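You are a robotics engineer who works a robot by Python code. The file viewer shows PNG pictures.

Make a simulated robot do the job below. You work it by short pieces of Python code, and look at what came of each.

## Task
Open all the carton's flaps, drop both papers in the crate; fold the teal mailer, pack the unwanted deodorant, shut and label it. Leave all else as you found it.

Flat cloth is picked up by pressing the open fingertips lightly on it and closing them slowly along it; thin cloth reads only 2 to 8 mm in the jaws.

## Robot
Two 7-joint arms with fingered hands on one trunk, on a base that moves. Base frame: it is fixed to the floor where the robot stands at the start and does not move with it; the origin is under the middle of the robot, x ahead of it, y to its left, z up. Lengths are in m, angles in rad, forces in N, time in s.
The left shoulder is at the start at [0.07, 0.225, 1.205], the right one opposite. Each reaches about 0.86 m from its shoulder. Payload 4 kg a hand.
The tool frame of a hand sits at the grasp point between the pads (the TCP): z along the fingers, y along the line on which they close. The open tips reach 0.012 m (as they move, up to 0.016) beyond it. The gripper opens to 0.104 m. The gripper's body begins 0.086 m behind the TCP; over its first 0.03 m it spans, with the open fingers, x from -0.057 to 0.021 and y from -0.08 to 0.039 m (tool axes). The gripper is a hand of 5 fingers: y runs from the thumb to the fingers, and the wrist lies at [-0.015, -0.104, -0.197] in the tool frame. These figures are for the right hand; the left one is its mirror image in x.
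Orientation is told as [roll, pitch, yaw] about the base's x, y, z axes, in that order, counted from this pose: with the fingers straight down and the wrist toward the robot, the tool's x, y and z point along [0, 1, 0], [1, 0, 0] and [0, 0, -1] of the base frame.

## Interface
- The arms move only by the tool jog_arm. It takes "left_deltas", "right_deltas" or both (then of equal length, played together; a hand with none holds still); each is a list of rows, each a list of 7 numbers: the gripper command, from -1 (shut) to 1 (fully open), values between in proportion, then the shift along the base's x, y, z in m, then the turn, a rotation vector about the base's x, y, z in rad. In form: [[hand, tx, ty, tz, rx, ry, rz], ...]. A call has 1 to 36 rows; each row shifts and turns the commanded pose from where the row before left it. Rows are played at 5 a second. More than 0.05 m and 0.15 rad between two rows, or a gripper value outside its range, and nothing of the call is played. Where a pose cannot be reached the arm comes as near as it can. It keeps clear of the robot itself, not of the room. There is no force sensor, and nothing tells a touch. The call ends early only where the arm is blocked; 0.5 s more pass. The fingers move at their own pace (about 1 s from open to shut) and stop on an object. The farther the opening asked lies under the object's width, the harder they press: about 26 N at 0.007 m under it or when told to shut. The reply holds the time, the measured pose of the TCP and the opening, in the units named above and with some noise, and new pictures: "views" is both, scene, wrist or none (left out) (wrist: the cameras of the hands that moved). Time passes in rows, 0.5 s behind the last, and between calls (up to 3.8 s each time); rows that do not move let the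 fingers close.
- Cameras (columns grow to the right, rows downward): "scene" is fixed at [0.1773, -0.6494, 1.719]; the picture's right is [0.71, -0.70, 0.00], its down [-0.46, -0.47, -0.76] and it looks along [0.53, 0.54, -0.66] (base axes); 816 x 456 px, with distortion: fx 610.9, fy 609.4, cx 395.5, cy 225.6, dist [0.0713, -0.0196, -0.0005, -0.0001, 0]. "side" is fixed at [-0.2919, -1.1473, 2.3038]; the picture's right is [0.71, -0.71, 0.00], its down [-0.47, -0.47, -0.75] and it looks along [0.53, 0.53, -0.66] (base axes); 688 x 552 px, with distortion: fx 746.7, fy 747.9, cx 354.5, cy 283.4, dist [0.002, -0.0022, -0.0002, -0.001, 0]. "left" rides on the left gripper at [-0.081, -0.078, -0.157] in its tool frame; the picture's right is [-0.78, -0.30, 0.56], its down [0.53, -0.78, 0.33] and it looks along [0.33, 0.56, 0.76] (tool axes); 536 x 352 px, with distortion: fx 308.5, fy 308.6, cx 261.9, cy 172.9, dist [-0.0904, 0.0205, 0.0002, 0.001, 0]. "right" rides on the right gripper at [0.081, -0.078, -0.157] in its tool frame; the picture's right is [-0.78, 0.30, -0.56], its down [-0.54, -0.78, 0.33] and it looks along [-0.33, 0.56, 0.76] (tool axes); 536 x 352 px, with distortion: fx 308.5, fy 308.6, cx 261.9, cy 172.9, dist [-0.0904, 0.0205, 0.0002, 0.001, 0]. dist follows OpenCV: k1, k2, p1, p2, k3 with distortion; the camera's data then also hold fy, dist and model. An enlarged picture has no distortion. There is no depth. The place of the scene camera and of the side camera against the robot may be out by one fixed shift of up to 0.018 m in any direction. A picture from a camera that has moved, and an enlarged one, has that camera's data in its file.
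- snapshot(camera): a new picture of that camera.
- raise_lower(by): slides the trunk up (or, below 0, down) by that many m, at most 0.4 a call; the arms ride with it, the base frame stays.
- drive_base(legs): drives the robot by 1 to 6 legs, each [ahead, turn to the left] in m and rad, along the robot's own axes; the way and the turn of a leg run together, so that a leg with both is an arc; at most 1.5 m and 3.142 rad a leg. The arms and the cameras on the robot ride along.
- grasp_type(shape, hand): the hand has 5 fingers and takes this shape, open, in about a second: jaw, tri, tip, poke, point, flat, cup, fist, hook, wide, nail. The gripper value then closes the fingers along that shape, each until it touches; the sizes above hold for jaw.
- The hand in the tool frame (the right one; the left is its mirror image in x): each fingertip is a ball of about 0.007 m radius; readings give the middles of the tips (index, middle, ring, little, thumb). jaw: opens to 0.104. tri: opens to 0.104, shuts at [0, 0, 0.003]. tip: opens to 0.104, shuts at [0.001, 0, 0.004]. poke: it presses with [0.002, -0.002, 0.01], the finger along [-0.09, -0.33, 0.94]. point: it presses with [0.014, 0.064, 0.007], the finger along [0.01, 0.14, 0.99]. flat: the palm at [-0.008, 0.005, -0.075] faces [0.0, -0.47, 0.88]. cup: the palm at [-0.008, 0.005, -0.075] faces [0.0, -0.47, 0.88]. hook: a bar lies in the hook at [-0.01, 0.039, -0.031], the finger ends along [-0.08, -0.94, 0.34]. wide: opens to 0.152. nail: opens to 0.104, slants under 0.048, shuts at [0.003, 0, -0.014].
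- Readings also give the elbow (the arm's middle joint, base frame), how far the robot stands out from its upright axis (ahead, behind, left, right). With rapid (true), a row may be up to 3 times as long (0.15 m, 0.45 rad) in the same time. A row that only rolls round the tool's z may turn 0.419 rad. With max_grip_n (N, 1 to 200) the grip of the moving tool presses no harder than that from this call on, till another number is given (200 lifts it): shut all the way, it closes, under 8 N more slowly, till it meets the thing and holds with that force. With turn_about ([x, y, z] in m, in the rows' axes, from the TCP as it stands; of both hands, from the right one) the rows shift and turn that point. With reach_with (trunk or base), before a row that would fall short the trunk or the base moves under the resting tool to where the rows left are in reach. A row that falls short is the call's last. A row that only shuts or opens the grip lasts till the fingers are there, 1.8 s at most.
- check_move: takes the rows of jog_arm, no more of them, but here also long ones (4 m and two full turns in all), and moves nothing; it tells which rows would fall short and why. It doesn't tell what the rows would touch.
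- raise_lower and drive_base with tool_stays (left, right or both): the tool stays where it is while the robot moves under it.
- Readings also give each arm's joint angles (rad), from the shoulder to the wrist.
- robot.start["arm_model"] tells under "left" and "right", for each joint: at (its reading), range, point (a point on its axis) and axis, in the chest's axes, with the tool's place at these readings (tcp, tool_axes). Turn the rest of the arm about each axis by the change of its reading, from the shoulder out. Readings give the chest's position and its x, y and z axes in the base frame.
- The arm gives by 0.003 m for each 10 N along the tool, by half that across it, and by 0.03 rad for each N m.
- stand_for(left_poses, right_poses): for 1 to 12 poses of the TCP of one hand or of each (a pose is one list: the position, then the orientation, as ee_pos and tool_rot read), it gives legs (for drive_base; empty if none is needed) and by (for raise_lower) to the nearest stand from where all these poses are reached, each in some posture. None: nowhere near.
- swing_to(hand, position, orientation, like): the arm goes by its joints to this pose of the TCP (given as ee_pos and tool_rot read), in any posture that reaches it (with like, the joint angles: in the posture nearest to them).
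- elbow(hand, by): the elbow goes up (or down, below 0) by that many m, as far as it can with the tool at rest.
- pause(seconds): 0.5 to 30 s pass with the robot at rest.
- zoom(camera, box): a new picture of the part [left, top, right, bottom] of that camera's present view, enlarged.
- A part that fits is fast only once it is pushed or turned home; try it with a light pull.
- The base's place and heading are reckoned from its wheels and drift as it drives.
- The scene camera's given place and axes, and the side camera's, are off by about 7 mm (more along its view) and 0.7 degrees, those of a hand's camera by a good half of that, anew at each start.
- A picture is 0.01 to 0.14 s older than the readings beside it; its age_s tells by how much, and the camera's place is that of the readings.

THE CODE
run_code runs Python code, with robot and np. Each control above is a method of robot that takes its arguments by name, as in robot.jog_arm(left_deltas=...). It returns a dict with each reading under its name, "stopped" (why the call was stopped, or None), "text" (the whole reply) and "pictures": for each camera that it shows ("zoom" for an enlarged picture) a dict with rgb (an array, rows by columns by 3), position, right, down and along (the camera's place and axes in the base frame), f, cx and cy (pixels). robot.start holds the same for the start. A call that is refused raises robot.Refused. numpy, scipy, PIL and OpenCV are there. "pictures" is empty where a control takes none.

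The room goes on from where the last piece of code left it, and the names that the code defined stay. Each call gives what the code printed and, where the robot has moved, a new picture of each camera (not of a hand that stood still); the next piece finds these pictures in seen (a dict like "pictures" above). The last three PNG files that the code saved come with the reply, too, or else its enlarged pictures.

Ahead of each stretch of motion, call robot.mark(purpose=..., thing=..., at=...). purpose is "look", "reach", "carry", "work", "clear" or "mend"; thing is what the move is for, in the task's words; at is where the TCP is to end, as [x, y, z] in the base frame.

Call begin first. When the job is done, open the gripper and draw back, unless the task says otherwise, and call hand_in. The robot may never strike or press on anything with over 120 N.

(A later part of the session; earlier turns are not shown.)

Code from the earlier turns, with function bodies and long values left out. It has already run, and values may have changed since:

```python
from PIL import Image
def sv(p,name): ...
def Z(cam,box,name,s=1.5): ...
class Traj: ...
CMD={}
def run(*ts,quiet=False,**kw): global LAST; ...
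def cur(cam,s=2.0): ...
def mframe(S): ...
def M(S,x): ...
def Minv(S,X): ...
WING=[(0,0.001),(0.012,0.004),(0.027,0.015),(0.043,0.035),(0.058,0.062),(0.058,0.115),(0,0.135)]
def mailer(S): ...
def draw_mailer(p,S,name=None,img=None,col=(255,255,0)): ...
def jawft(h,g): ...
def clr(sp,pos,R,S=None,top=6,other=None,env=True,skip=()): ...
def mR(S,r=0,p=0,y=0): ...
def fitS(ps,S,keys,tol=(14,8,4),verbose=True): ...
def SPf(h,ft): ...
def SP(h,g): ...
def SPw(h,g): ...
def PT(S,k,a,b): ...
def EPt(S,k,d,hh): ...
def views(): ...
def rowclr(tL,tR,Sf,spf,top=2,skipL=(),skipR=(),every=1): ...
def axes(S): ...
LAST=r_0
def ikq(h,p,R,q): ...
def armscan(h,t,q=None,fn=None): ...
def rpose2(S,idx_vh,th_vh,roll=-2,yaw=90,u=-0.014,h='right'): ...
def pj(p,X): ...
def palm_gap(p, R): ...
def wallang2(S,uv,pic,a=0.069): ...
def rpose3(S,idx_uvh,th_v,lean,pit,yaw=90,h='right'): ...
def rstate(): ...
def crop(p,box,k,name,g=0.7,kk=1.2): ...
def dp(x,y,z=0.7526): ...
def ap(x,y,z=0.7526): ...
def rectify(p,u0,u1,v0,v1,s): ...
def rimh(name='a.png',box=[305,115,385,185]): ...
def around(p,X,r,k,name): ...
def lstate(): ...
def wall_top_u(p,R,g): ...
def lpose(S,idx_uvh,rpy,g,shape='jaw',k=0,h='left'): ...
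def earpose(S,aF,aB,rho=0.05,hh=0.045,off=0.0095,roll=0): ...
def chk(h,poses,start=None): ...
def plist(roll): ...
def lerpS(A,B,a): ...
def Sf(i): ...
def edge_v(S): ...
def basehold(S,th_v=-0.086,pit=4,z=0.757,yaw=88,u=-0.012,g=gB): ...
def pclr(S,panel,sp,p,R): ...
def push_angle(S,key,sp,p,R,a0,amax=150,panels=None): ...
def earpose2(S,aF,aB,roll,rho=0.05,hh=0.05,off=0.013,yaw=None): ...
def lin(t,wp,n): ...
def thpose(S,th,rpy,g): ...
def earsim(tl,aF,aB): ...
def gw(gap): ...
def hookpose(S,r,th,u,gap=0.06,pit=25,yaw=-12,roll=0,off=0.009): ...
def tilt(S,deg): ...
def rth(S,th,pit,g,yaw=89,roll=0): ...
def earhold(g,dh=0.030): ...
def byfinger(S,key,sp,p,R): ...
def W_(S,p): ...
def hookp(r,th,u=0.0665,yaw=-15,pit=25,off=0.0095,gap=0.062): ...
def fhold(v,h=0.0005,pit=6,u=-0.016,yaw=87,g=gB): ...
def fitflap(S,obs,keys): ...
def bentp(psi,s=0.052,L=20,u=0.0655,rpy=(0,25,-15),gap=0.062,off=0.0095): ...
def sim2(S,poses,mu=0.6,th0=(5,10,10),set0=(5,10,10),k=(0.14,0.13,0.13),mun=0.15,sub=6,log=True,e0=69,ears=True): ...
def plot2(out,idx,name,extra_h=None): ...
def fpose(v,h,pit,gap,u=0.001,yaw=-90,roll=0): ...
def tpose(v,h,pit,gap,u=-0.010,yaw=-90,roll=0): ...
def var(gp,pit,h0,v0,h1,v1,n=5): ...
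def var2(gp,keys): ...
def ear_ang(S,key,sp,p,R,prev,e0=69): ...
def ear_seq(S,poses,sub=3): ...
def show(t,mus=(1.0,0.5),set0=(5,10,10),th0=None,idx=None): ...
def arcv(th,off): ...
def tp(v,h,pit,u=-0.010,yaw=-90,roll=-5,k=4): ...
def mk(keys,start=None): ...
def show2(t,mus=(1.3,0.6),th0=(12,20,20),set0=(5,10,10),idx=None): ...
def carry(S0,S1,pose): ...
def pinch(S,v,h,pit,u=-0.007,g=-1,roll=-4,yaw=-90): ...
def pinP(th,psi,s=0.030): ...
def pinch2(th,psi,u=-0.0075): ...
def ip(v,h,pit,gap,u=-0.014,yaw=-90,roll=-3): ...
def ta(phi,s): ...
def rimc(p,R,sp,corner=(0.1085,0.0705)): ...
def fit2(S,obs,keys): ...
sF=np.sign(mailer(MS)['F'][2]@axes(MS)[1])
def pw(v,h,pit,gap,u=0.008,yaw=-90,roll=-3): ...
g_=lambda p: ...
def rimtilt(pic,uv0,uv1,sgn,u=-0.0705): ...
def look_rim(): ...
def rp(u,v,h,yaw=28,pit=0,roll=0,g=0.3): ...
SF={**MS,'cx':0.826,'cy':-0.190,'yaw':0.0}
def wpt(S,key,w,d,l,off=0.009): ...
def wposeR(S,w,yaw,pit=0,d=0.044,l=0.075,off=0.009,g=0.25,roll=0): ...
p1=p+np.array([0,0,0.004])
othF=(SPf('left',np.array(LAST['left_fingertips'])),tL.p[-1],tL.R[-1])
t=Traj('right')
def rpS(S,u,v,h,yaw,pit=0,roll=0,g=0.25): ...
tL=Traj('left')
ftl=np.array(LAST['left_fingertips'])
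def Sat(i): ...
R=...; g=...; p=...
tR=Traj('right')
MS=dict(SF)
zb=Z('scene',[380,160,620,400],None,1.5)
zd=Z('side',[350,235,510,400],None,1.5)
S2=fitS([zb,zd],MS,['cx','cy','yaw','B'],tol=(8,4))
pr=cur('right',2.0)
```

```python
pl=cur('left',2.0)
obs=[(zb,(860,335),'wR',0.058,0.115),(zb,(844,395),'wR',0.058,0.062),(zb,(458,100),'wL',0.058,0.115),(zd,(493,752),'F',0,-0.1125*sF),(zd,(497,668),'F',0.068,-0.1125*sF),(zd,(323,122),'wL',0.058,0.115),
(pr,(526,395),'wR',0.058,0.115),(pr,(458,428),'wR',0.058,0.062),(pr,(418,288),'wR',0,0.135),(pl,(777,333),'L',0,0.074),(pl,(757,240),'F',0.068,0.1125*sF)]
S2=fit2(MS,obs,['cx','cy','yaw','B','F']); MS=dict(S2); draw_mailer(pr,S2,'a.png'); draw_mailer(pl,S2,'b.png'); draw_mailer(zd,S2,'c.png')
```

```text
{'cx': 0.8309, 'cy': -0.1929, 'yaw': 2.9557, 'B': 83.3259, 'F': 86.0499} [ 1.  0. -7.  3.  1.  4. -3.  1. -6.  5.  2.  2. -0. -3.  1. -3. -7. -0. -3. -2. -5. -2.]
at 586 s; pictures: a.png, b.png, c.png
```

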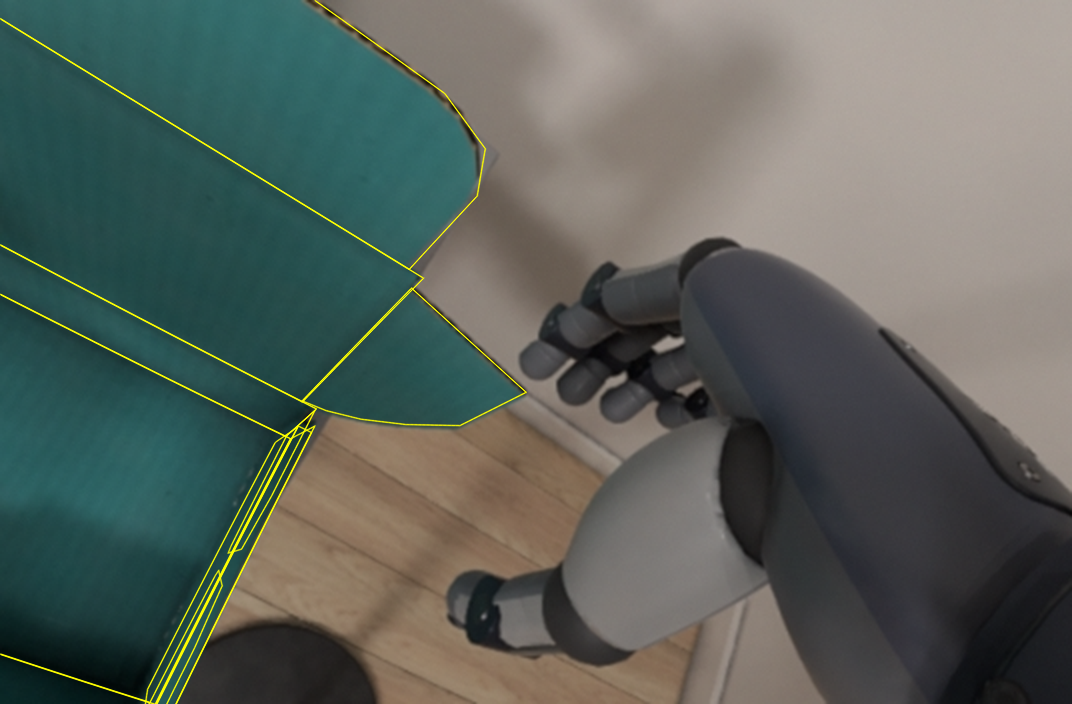

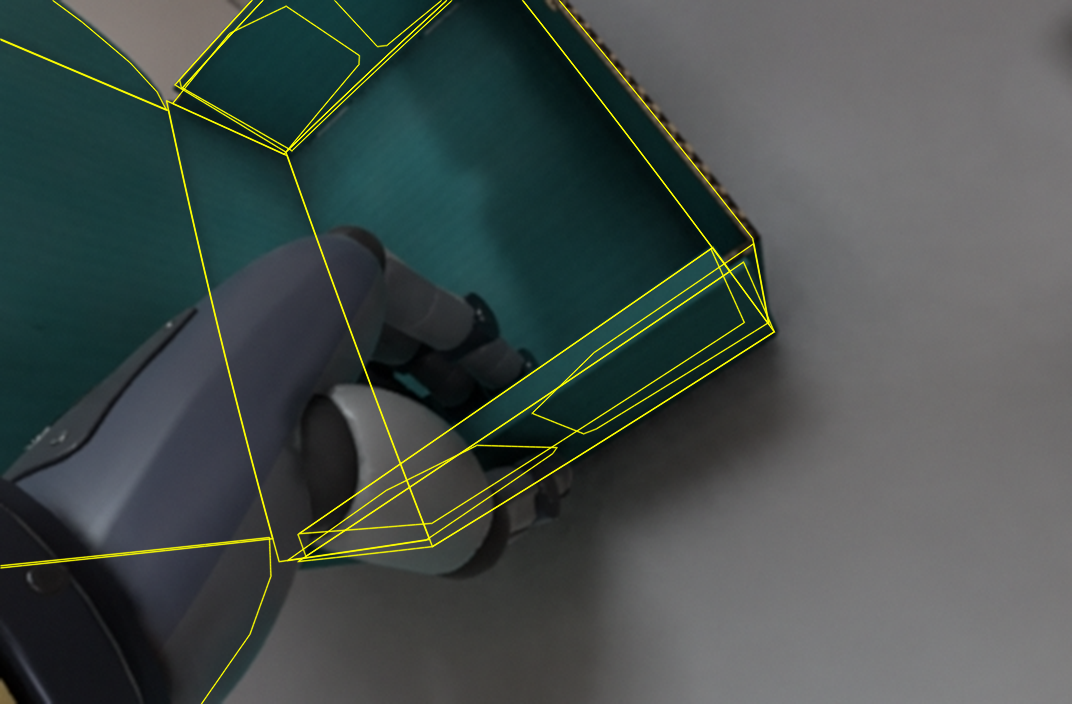

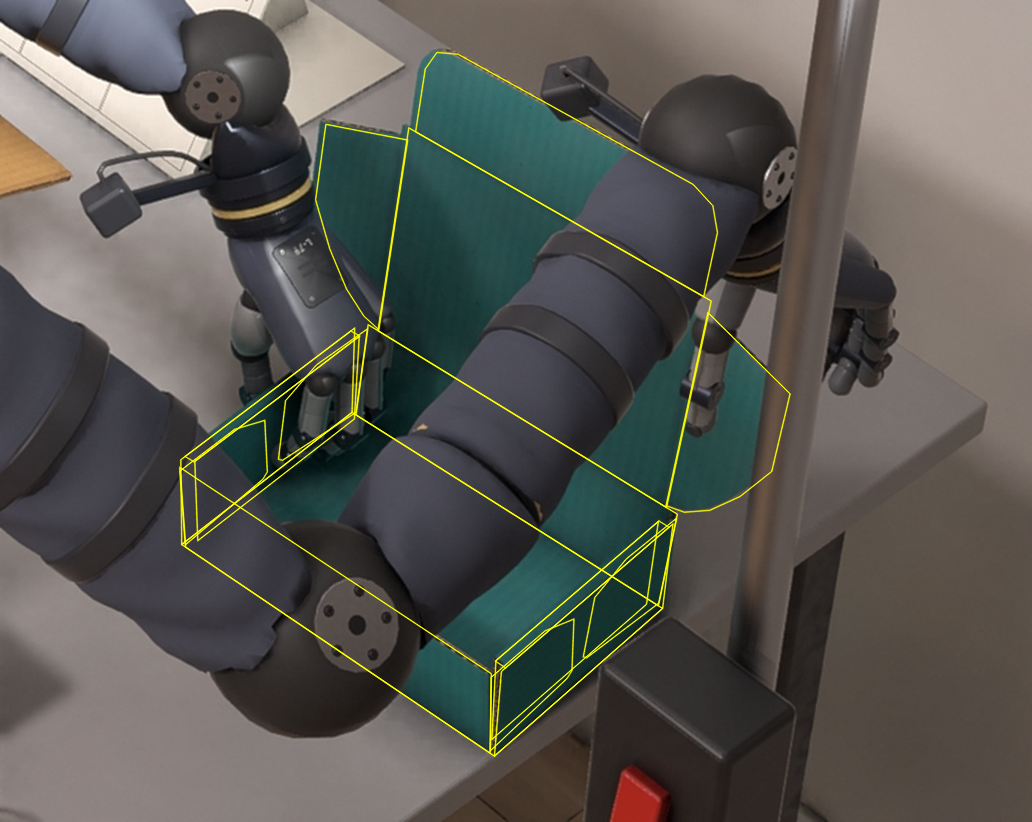

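```python
def turned(S,dyaw,piv):
    P=M(S,np.array(piv,float))[:2]; a=np.radians(dyaw); Q=np.array([[np.cos(a),-np.sin(a)],[np.sin(a),np.cos(a)]]); c=P+Q@(np.array([S['cx'],S['cy']])-P); return {**S,'cx':c[0],'cy':c[1],'yaw':S['yaw']+dyaw}
S1=turned(MS,-1.2,(0.01,0.113,0))
tR=Traj('right')
for w in [rpS(MS,0.114,-0.149,0.178,-1,8),wposeR(MS,0,-2,8,d=0.041,off=0.018),wposeR(MS,0,-4,8,d=0.041,off=0.010),wposeR(S1,20,-10,8,d=0.042),wposeR(S1,42,-18,8,d=0.043),wposeR(S1,64,-26,8),wposeR(S1,86,-33,8),wposeR(S1,106,-38,8)]: tR.add(*w)
print([clr(SP('right',g),p,R,MS,top=1) for p,R,g in list(zip(tR.p,tR.R,tR.g))[:4]])
tL=Traj('left'); tL.hold(len(tR))
robot.mark(purpose='work',thing='teal mailer lid, right wing',at=[float(x) for x in tR.p[-1]])
run(tL,tR,max_grip_n=26); rstate()
pr=cur('right',2.0); sv(pr,'a.png'); pl=cur('left',2.0); sv(pl,'b.png'); zd=Z('side',[350,235,510,400],'c.png',1.5)
```

```text
['6.2 wR idx3-', '9.1 wR idx3-', '9.4 wR mid3-', '0.8 wR mid3-']
TEXT: ["left joints allow a turn about the tool's z of: [0.349, -0.175]", "right joints allow a turn about the tool's z of: [0.698, -3.84]"]
t 588.4 stopped None chest [0.3449, 0.0587, 1.3016] base [0.3461, 0.0576, -0.084]
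  left wide pos [0.832, -0.0725, 0.7832] rpy [ -2.3  10.5 -89.9] gap 0.0073 err mm [ 0.8 -0.7  1. ] deg [-0.5 -0.6 -0.6]
    q [1.004, 0.016, -1.656, 0.916, -1.66, 0.794, 2.499] elbow [0.7099, 0.2409, 1.1217]
  right jaw pos [0.844, -0.2787, 0.9109] rpy [  0.3   7.4 -37. ] gap 0.0667 err mm [-0.4 -4.4  2.9] deg [-0.1 -0.7 -0.8]
    q [0.312, 0.515, -0.34, 1.826, 0.19, -1.613, 0.923] elbow [0.4893, -0.3374, 1.0305]
tcp [ 0.0087 -0.0863  0.1596] defl [-0.4 -4.4  2.9] gap 0.0667
[[0.0438, -0.1092, 0.1507], [0.0316, -0.1189, 0.1508], [0.0208, -0.1329, 0.1532], [0.0148, -0.1459, 0.1672], [-0.0222, -0.061, 0.1612]]
at 589 s; pictures: scene, right, side, a.png, b.png, c.png
```

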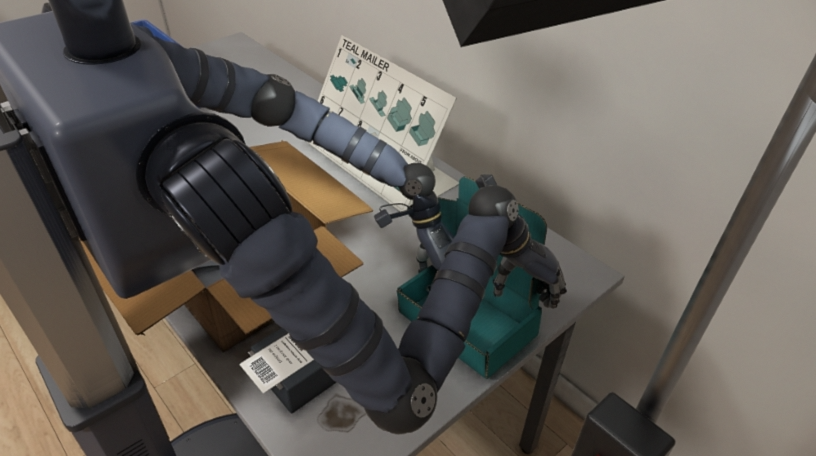

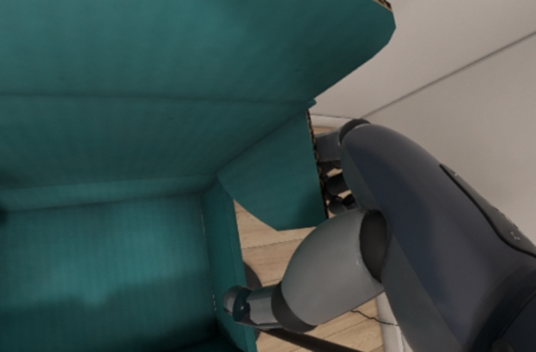

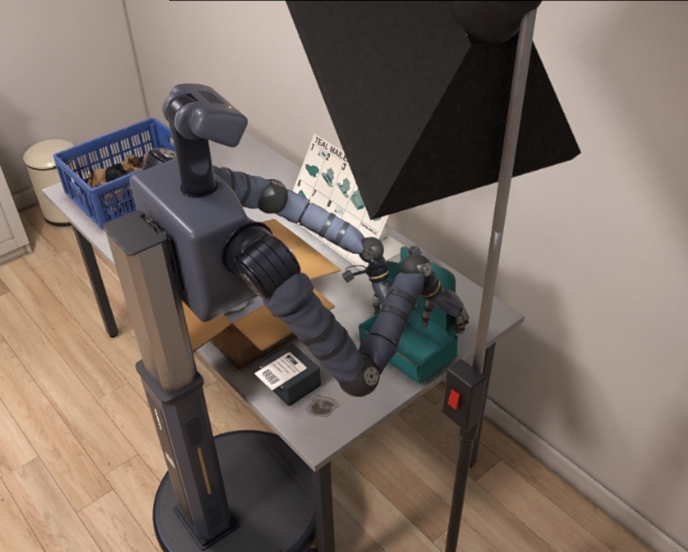

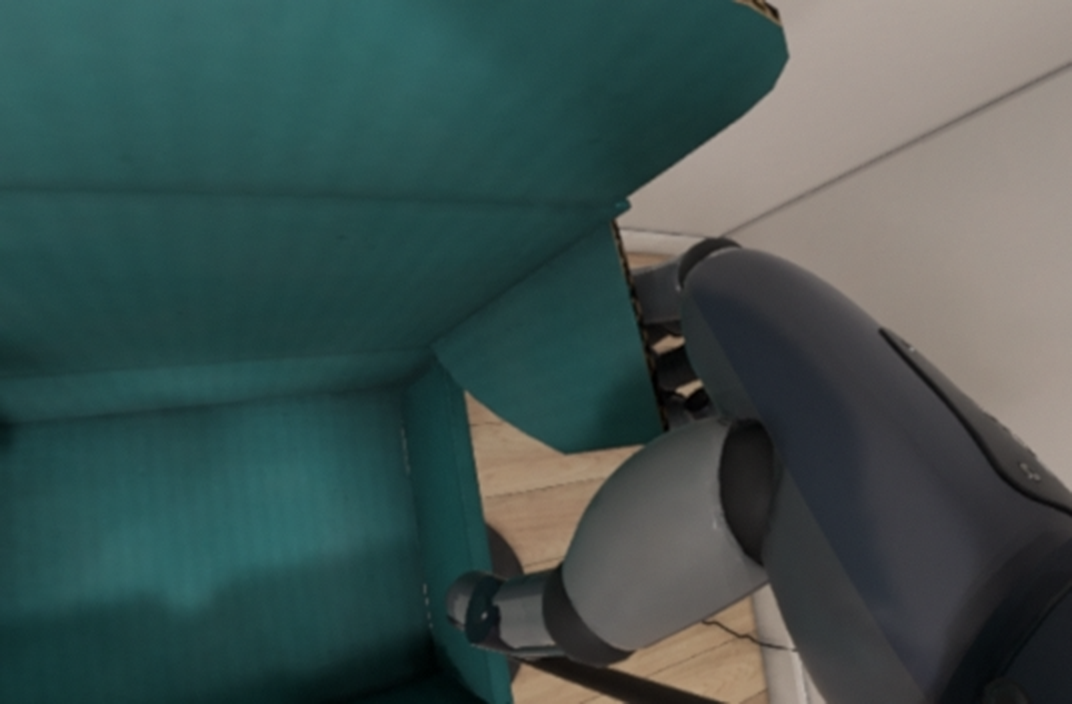

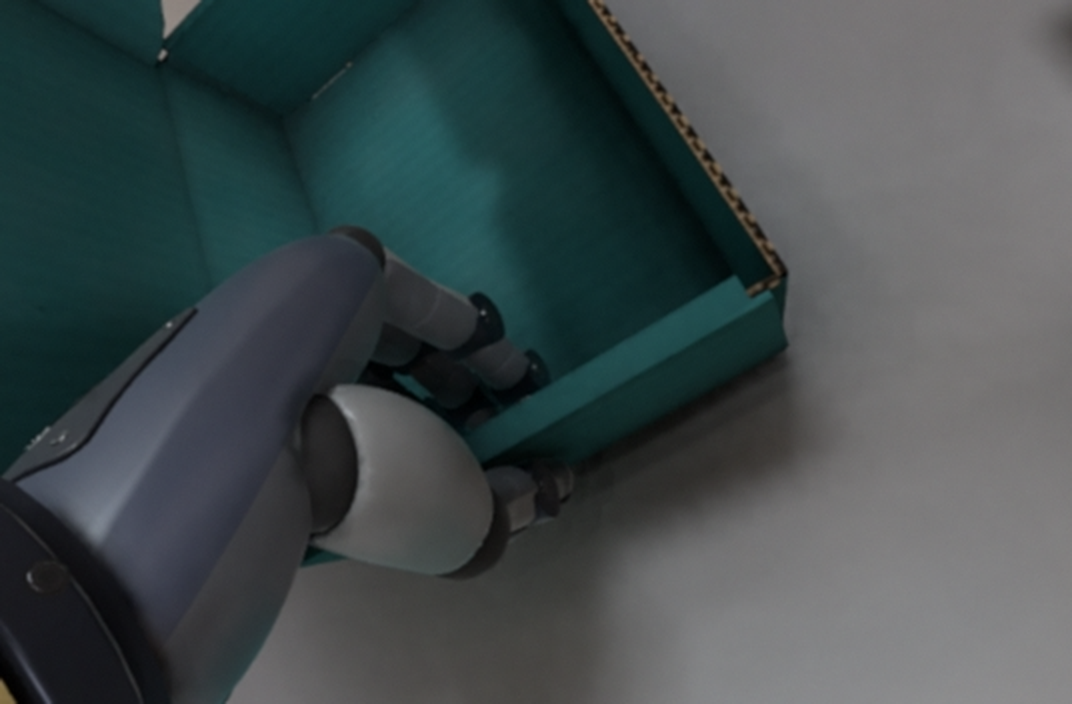

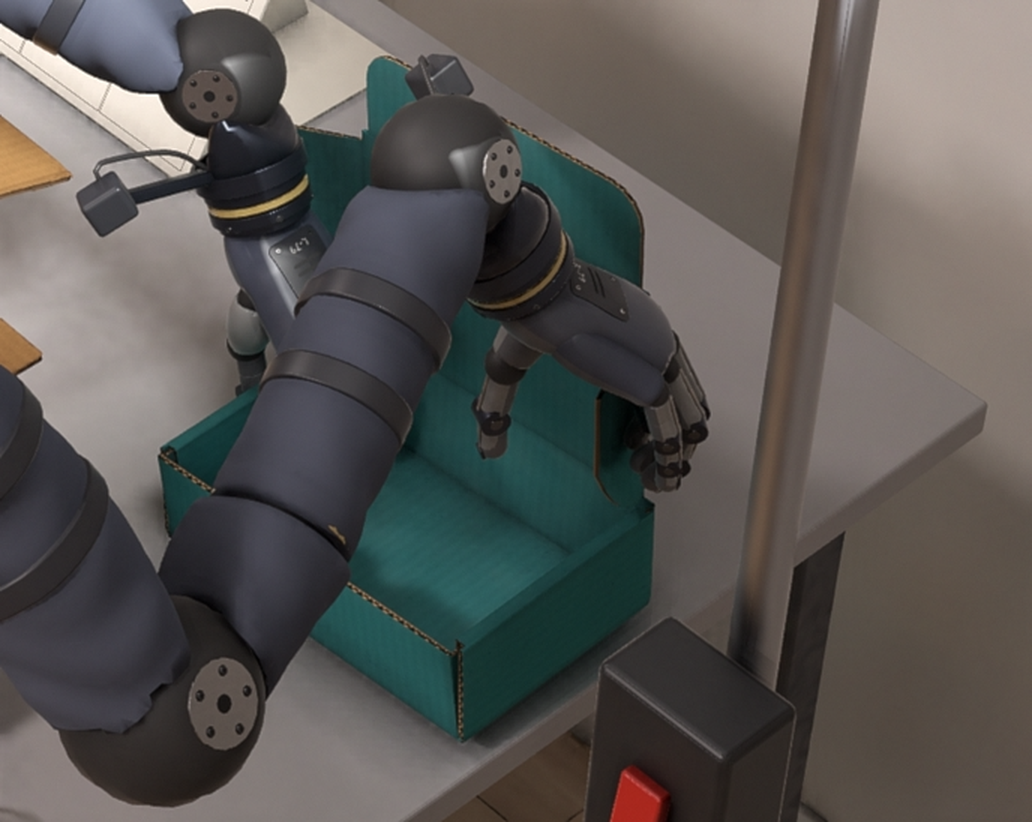

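```python
import inspect
a,b=views(); sv(a,'a.png'); sv(b,'b.png')
pr=cur('right',2); pl=cur('left',2)
Image.fromarray(np.vstack([g_(pr),g_(pl)])).save('c.png')
print(a['rgb'].shape,b['rgb'].shape,pr['rgb'].shape)
```

```text
(589, 1061, 3) (712, 894, 3) (704, 1072, 3)
at 589 s; pictures: a.png, b.png, c.png
```

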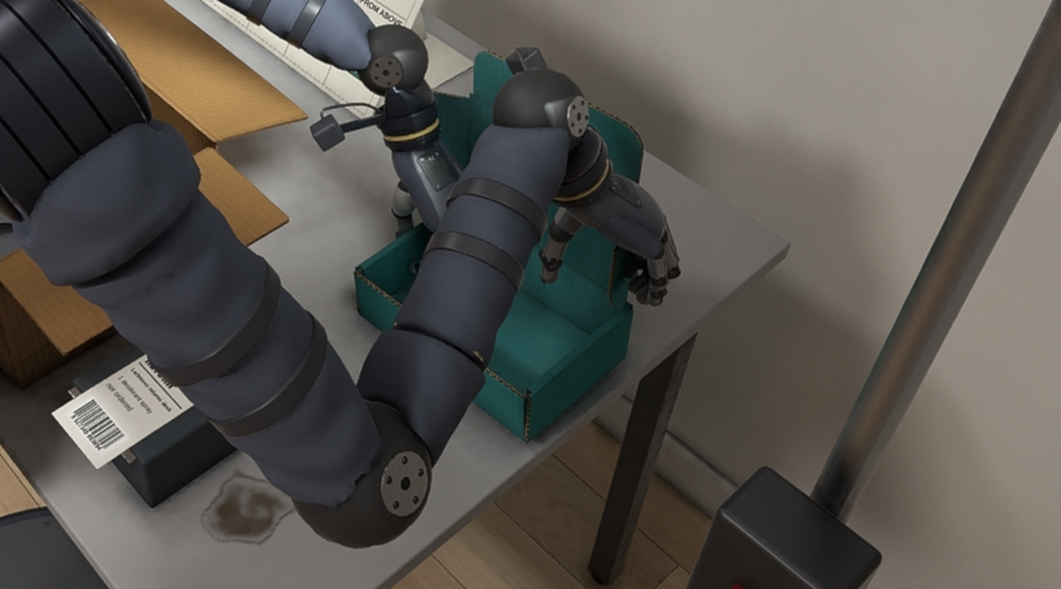

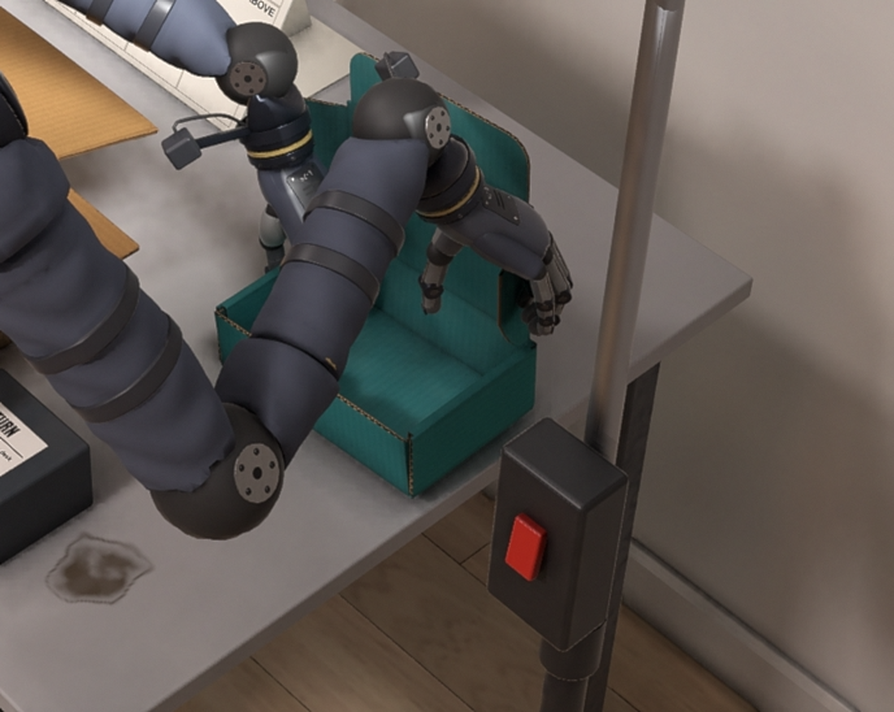

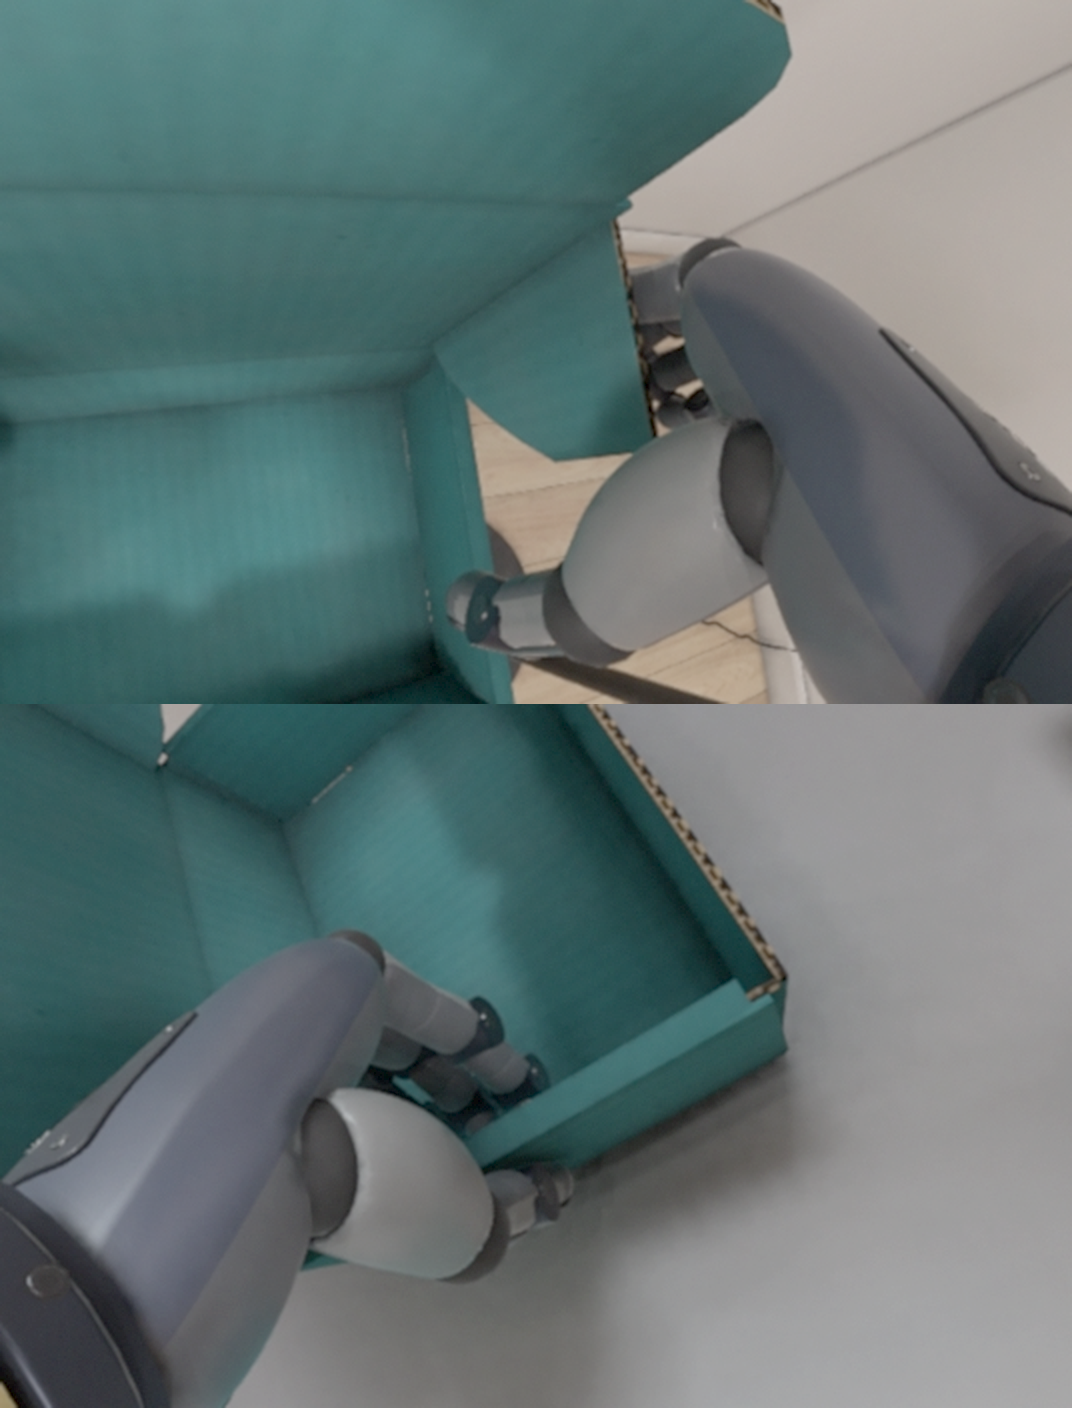

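```python
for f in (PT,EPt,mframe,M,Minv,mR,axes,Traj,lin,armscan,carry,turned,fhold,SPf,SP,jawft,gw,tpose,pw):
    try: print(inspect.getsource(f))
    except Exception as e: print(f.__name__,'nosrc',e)
print(sF, WING)
for k,aa,bb in (('R',0,0.074),('R',0,-0.074),('L',0,0.074),('F',0.068,0.1125*sF),('lid',0.143,0.105)): print(k,aa,bb,np.round(Minv(MS,PT(MS,k,aa,bb)),3))
```

```text
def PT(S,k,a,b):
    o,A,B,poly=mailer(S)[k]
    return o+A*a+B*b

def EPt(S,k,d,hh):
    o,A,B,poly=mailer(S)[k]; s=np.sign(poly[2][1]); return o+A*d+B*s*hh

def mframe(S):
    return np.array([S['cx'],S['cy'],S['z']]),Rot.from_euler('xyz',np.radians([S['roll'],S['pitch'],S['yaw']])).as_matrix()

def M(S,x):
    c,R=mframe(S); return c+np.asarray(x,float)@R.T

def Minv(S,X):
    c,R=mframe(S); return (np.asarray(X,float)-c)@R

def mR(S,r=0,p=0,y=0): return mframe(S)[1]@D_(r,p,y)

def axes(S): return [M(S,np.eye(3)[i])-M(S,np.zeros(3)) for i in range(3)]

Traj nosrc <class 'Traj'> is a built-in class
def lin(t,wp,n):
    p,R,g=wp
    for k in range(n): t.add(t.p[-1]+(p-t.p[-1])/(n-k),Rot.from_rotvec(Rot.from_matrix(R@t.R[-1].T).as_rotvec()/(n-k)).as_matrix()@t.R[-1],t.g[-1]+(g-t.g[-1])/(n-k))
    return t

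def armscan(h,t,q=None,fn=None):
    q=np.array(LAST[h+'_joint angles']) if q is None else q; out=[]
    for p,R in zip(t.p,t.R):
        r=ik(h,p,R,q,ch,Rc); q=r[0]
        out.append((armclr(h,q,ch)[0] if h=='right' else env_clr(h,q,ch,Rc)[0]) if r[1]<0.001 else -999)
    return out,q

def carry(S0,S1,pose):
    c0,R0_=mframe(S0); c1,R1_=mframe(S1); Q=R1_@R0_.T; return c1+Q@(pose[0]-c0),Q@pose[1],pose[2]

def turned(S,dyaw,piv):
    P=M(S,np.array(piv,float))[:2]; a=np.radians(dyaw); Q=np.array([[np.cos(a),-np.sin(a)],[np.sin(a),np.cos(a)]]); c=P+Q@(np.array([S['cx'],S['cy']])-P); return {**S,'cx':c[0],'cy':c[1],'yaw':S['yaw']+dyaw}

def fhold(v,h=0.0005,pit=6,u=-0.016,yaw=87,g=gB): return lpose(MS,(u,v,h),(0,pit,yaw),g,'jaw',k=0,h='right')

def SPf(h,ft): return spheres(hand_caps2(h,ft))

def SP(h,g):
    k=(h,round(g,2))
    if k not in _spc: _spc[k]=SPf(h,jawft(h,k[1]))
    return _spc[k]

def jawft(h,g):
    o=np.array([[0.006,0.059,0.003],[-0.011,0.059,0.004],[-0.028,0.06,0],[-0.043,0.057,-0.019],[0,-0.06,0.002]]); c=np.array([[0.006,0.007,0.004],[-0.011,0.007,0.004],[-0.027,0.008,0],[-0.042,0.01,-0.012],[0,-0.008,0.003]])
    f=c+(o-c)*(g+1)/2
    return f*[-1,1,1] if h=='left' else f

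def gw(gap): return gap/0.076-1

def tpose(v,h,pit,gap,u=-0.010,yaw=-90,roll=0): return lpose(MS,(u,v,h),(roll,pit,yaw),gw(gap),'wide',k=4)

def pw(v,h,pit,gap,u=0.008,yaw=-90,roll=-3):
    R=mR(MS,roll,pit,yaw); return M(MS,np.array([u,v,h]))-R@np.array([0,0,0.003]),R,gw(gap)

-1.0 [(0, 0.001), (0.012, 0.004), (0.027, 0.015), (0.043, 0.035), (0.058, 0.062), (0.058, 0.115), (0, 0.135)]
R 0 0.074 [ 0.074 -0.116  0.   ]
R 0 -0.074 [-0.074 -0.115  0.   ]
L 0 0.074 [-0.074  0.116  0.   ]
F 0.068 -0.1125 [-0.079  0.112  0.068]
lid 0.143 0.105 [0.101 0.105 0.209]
at 589 s; pictures: none, as the robot has not moved
```

```python
obs=[(a,(357,268),'F',0.068,-0.1125),(a,(357,312),'L',0,0.074),(a,(528,393),'F',0.068,0.1125),(a,(528,441),'R',0,-0.074),(a,(627,356),'R',0,0.074),(a,(632,307),'R',0.068,0.074),
(b,(218,308),'F',0.068,-0.1125),(b,(220,362),'L',0,0.074),(b,(410,435),'F',0.068,0.1125),(b,(412,496),'R',0,-0.074),(b,(534,402),'R',0,0.074),(b,(535,343),'R',0.068,0.074),
(pl,(784,274),'F',0.068,-0.1125),(pl,(787,344),'L',0,0.074),(pl,(163,56),'lid',0,-0.105),
(pr,(437,345),'lid',0,-0.105),(pr,(632,203),'lid',0.143,-0.105),(pr,(655,440),'wR',0.058,0.115),(pr,(555,461),'wR',0.058,0.062),(pr,(616,220),'wR',0,0.135)]
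S1=fit2({**MS,'wR':70},obs,['cx','cy','z','yaw','roll','pitch','lid','wR','F','B'])
draw_mailer(b,S1,'b.png'); 
Image.fromarray(np.vstack([draw_mailer(pr,S1),draw_mailer(pl,S1)])).save('c.png')
```

```text
{'cx': 0.8231, 'cy': -0.1877, 'z': 0.7618, 'yaw': -0.367, 'roll': -3.8031, 'pitch': 0.2112, 'lid': -0.0514, 'wR': 75.7082, 'F': 86.1854, 'B': 89.2545} [-2.  1.  1. -1. -1.  1. -0. -1. -3. -1. -0.  1. -2.  1.  1. -0. -3.  2.  1. -1. -2.  2. -1.  3. -4. -2. -1. -0. -3.  8. -1.  3.  1. -1.  1.  7.  3.  1. -4. -4.]
at 589 s; pictures: b.png, c.png
```

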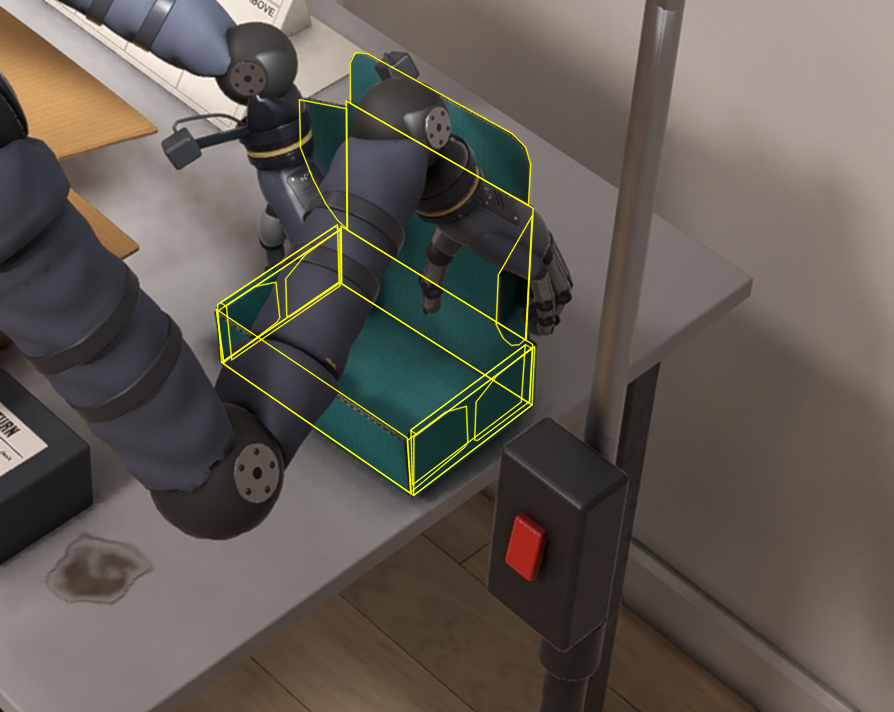

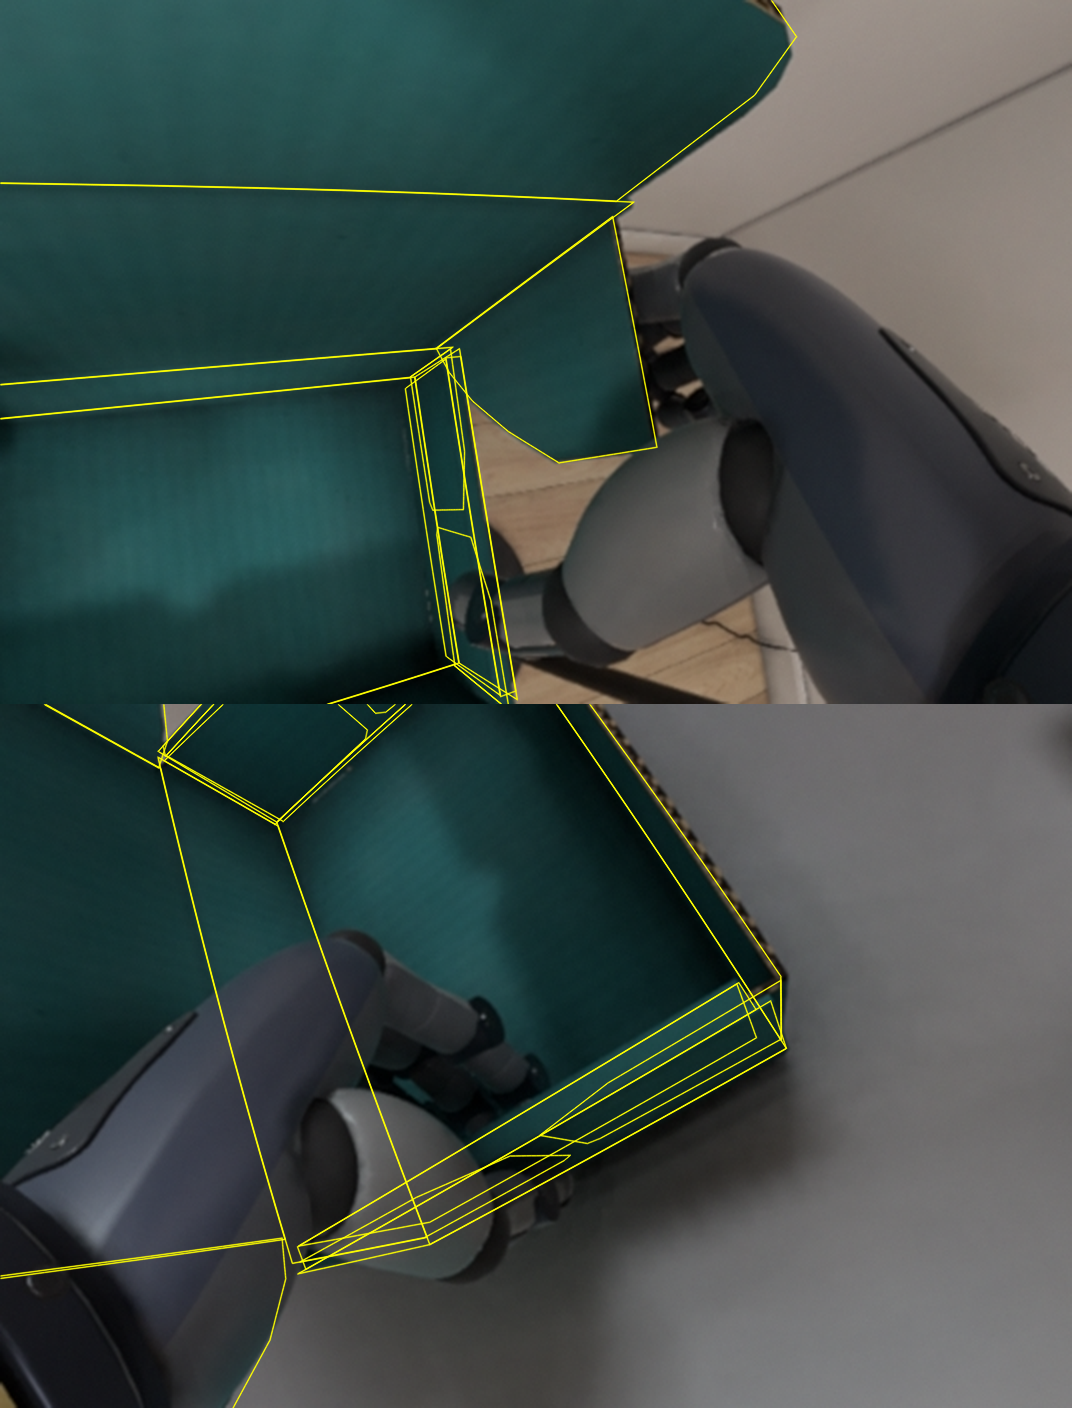

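```python
p0,R0r,g0=CMD['right']
ft=jawft('right',g0)
print(np.round([Minv(S1,p0+R0r@f) for f in ft],3))
print(clr(SP('right',g0),p0,R0r,S1))
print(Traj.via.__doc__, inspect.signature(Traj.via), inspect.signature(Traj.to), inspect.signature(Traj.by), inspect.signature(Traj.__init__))
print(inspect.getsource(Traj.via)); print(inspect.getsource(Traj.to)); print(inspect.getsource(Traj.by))
Sf={**S1,'z':0.7513,'roll':0,'pitch':0,'cx':0.826,'cy':-0.190,'yaw':1.0,'wR':45,'B':84,'lid':-1}
for yaw,pit,roll in ((0,8,-5),(0,8,5),(0,8,0),(-10,8,0),(10,8,0),(20,8,0)):
    w=rpS(Sf,-0.005,-0.110,0.078,yaw,pit,roll,0.25)
    print(yaw,pit,roll,np.round([Minv(Sf,w[0]+w[1]@f) for f in jawft('right',0.25)[[0,1,4]]],3).tolist(),clr(SP('right',0.25),w[0],w[1],Sf,top=5))
```

```text
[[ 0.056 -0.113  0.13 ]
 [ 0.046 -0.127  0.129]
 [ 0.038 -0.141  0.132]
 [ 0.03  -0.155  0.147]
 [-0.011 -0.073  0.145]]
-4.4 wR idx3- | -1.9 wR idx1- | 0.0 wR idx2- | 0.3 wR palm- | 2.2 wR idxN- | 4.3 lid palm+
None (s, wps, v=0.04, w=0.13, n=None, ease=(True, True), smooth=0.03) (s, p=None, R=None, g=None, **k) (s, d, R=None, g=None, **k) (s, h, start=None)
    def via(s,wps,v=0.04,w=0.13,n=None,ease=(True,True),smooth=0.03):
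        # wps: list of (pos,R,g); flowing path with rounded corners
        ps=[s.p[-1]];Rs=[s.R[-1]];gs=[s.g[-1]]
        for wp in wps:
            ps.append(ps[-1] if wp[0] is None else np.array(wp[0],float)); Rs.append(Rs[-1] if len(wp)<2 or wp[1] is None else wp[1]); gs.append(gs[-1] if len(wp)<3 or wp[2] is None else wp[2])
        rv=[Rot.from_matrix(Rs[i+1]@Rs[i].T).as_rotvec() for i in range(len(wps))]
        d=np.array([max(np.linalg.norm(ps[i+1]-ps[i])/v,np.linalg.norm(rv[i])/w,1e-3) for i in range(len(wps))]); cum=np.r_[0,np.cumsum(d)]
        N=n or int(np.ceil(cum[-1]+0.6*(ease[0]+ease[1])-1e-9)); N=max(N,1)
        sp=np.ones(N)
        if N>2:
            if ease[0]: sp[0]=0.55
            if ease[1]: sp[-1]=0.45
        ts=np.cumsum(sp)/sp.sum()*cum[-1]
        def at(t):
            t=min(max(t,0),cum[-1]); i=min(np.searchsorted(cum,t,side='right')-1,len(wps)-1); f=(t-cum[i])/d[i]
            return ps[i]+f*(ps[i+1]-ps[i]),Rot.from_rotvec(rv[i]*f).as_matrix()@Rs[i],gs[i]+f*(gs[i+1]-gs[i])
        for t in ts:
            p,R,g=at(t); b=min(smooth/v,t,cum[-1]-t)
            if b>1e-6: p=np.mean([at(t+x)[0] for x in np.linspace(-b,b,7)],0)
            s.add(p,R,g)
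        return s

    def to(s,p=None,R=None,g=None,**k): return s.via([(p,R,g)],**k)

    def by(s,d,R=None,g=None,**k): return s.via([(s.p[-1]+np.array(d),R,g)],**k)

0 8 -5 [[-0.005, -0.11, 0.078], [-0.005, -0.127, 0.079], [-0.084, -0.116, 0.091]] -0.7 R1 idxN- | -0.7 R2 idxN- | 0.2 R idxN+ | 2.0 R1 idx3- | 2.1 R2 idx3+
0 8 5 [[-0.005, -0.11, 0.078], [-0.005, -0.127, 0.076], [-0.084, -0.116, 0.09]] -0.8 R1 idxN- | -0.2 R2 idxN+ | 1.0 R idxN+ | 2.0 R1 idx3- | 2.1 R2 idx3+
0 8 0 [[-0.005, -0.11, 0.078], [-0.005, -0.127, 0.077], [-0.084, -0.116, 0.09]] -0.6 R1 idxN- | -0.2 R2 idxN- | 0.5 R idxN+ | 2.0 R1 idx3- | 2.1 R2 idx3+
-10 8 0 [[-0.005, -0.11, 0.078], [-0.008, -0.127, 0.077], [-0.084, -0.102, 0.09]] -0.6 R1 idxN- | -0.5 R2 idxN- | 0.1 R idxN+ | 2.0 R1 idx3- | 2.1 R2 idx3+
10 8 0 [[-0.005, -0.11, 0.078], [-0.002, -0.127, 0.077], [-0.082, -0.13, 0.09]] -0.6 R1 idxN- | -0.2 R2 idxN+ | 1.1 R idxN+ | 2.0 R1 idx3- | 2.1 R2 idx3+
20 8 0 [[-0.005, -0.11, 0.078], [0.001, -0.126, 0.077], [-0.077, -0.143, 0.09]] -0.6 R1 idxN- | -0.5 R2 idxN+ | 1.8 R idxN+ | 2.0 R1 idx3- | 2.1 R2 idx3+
at 589 s; pictures: none, as the robot has not moved
```

```python
U_,V_,Z_=axes(Sf)
t=Traj('right')
lin(t,(p0-U_*0.022+V_*0.001,R0r,g0),3)
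hov=rpS(Sf,-0.005,-0.110,0.092,0,8,-5,0.25)
i0=p0+R0r@ft[0]-U_*0.022
R1=mR(Sf,-1,7.5,-28); R2=mR(Sf,-3,8,-14)
w1=(i0-U_*0.010-V_*0.022-Z_*0.002-R1@ft[0],R1,0.25)
w2=(i0-U_*0.030-V_*0.018-Z_*0.018-R2@ft[0],R2,0.25)
t.via([w1,w2,hov],v=0.025,smooth=0.012)
wf=[80,88,95,88,75,60,50,50,50,50,50,50,50,50]
rowclr(None,t,lambda i:{**Sf,'wR':wf[min(i,13)]},{'left':lambda g:SPw('left',0.012),'right':lambda g:SP('right',g)},top=3) if False else None
for i,(p,R,g) in enumerate(zip(t.p,t.R,t.g)):
    print(i,np.round(Minv(Sf,p+R@ft[0]),3),clr(SP('right',g),p,R,{**Sf,'wR':wf[max(0,min(i-1,13))]},top=3,other=(SPw('left',gw(0.012)),CMD['left'][0],CMD['left'][1])))
print(armscan('right',t)[0])
```

```text
0 [ 0.051 -0.103  0.148] -9.2 wR idx1+ | -8.5 wR idx2+ | -4.8 wR idx3+
1 [ 0.044 -0.103  0.148] -7.6 wR idx1+ | -6.9 wR idx2+ | -6.2 wR mid3-
2 [ 0.037 -0.103  0.148] -9.4 wR idx2- | -9.3 wR idx1- | -7.6 wR idx3-
3 [ 0.029 -0.102  0.148] -3.7 wR idx3- | -3.2 wR idx2- | -3.1 wR idx1-
4 [ 0.026 -0.111  0.147] -2.3 wR idx1- | -1.9 wR idx2- | -0.8 wR idx3-
5 [ 0.019 -0.123  0.145] -1.0 wR idx1- | -0.3 wR idx2- | 3.3 wR idx3-
6 [ 0.01  -0.123  0.138] 11.8 wR idx1+ | 12.5 wR idx2+ | 14.4 wR mid1+
7 [ 0.002 -0.121  0.13 ] 23.6 wR mid1+ | 24.3 wR mid2+ | 29.1 wR idx1+
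8 [-0.002 -0.117  0.116] 24.8 wR mid1+ | 25.5 wR mid2+ | 27.8 wR ring1+
9 [-0.004 -0.112  0.1  ] 20.8 R1 idxN- | 20.9 R2 idxN+ | 21.1 R idxN+
10 [-0.005 -0.11   0.092] 13.2 R1 idxN- | 13.2 R2 idxN- | 13.8 R idxN+
[169, 169, 168, 168, 159, 146, 139, 133, 130, 128, 126]
at 589 s; pictures: none, as the robot has not moved
```

```python
robot.mark(purpose='work',thing='teal mailer: right wing of the lid',at=list(map(float,p0-U_*0.02)))
t=Traj('right'); lin(t,(p0-U_*0.02-V_*0.001,R0r,g0),3)
run(t,quiet=True,views='none')
b=Z('side',[300,230,560,450],'b.png',1.3); pr=cur('right',2); Image.fromarray(g_(pr)).save('c.png')
```

```text
TEXT: ["right joints allow a turn about the tool's z of: [0.698, -3.84]"]
at 590 s; pictures: scene, right, side, b.png, c.png
```

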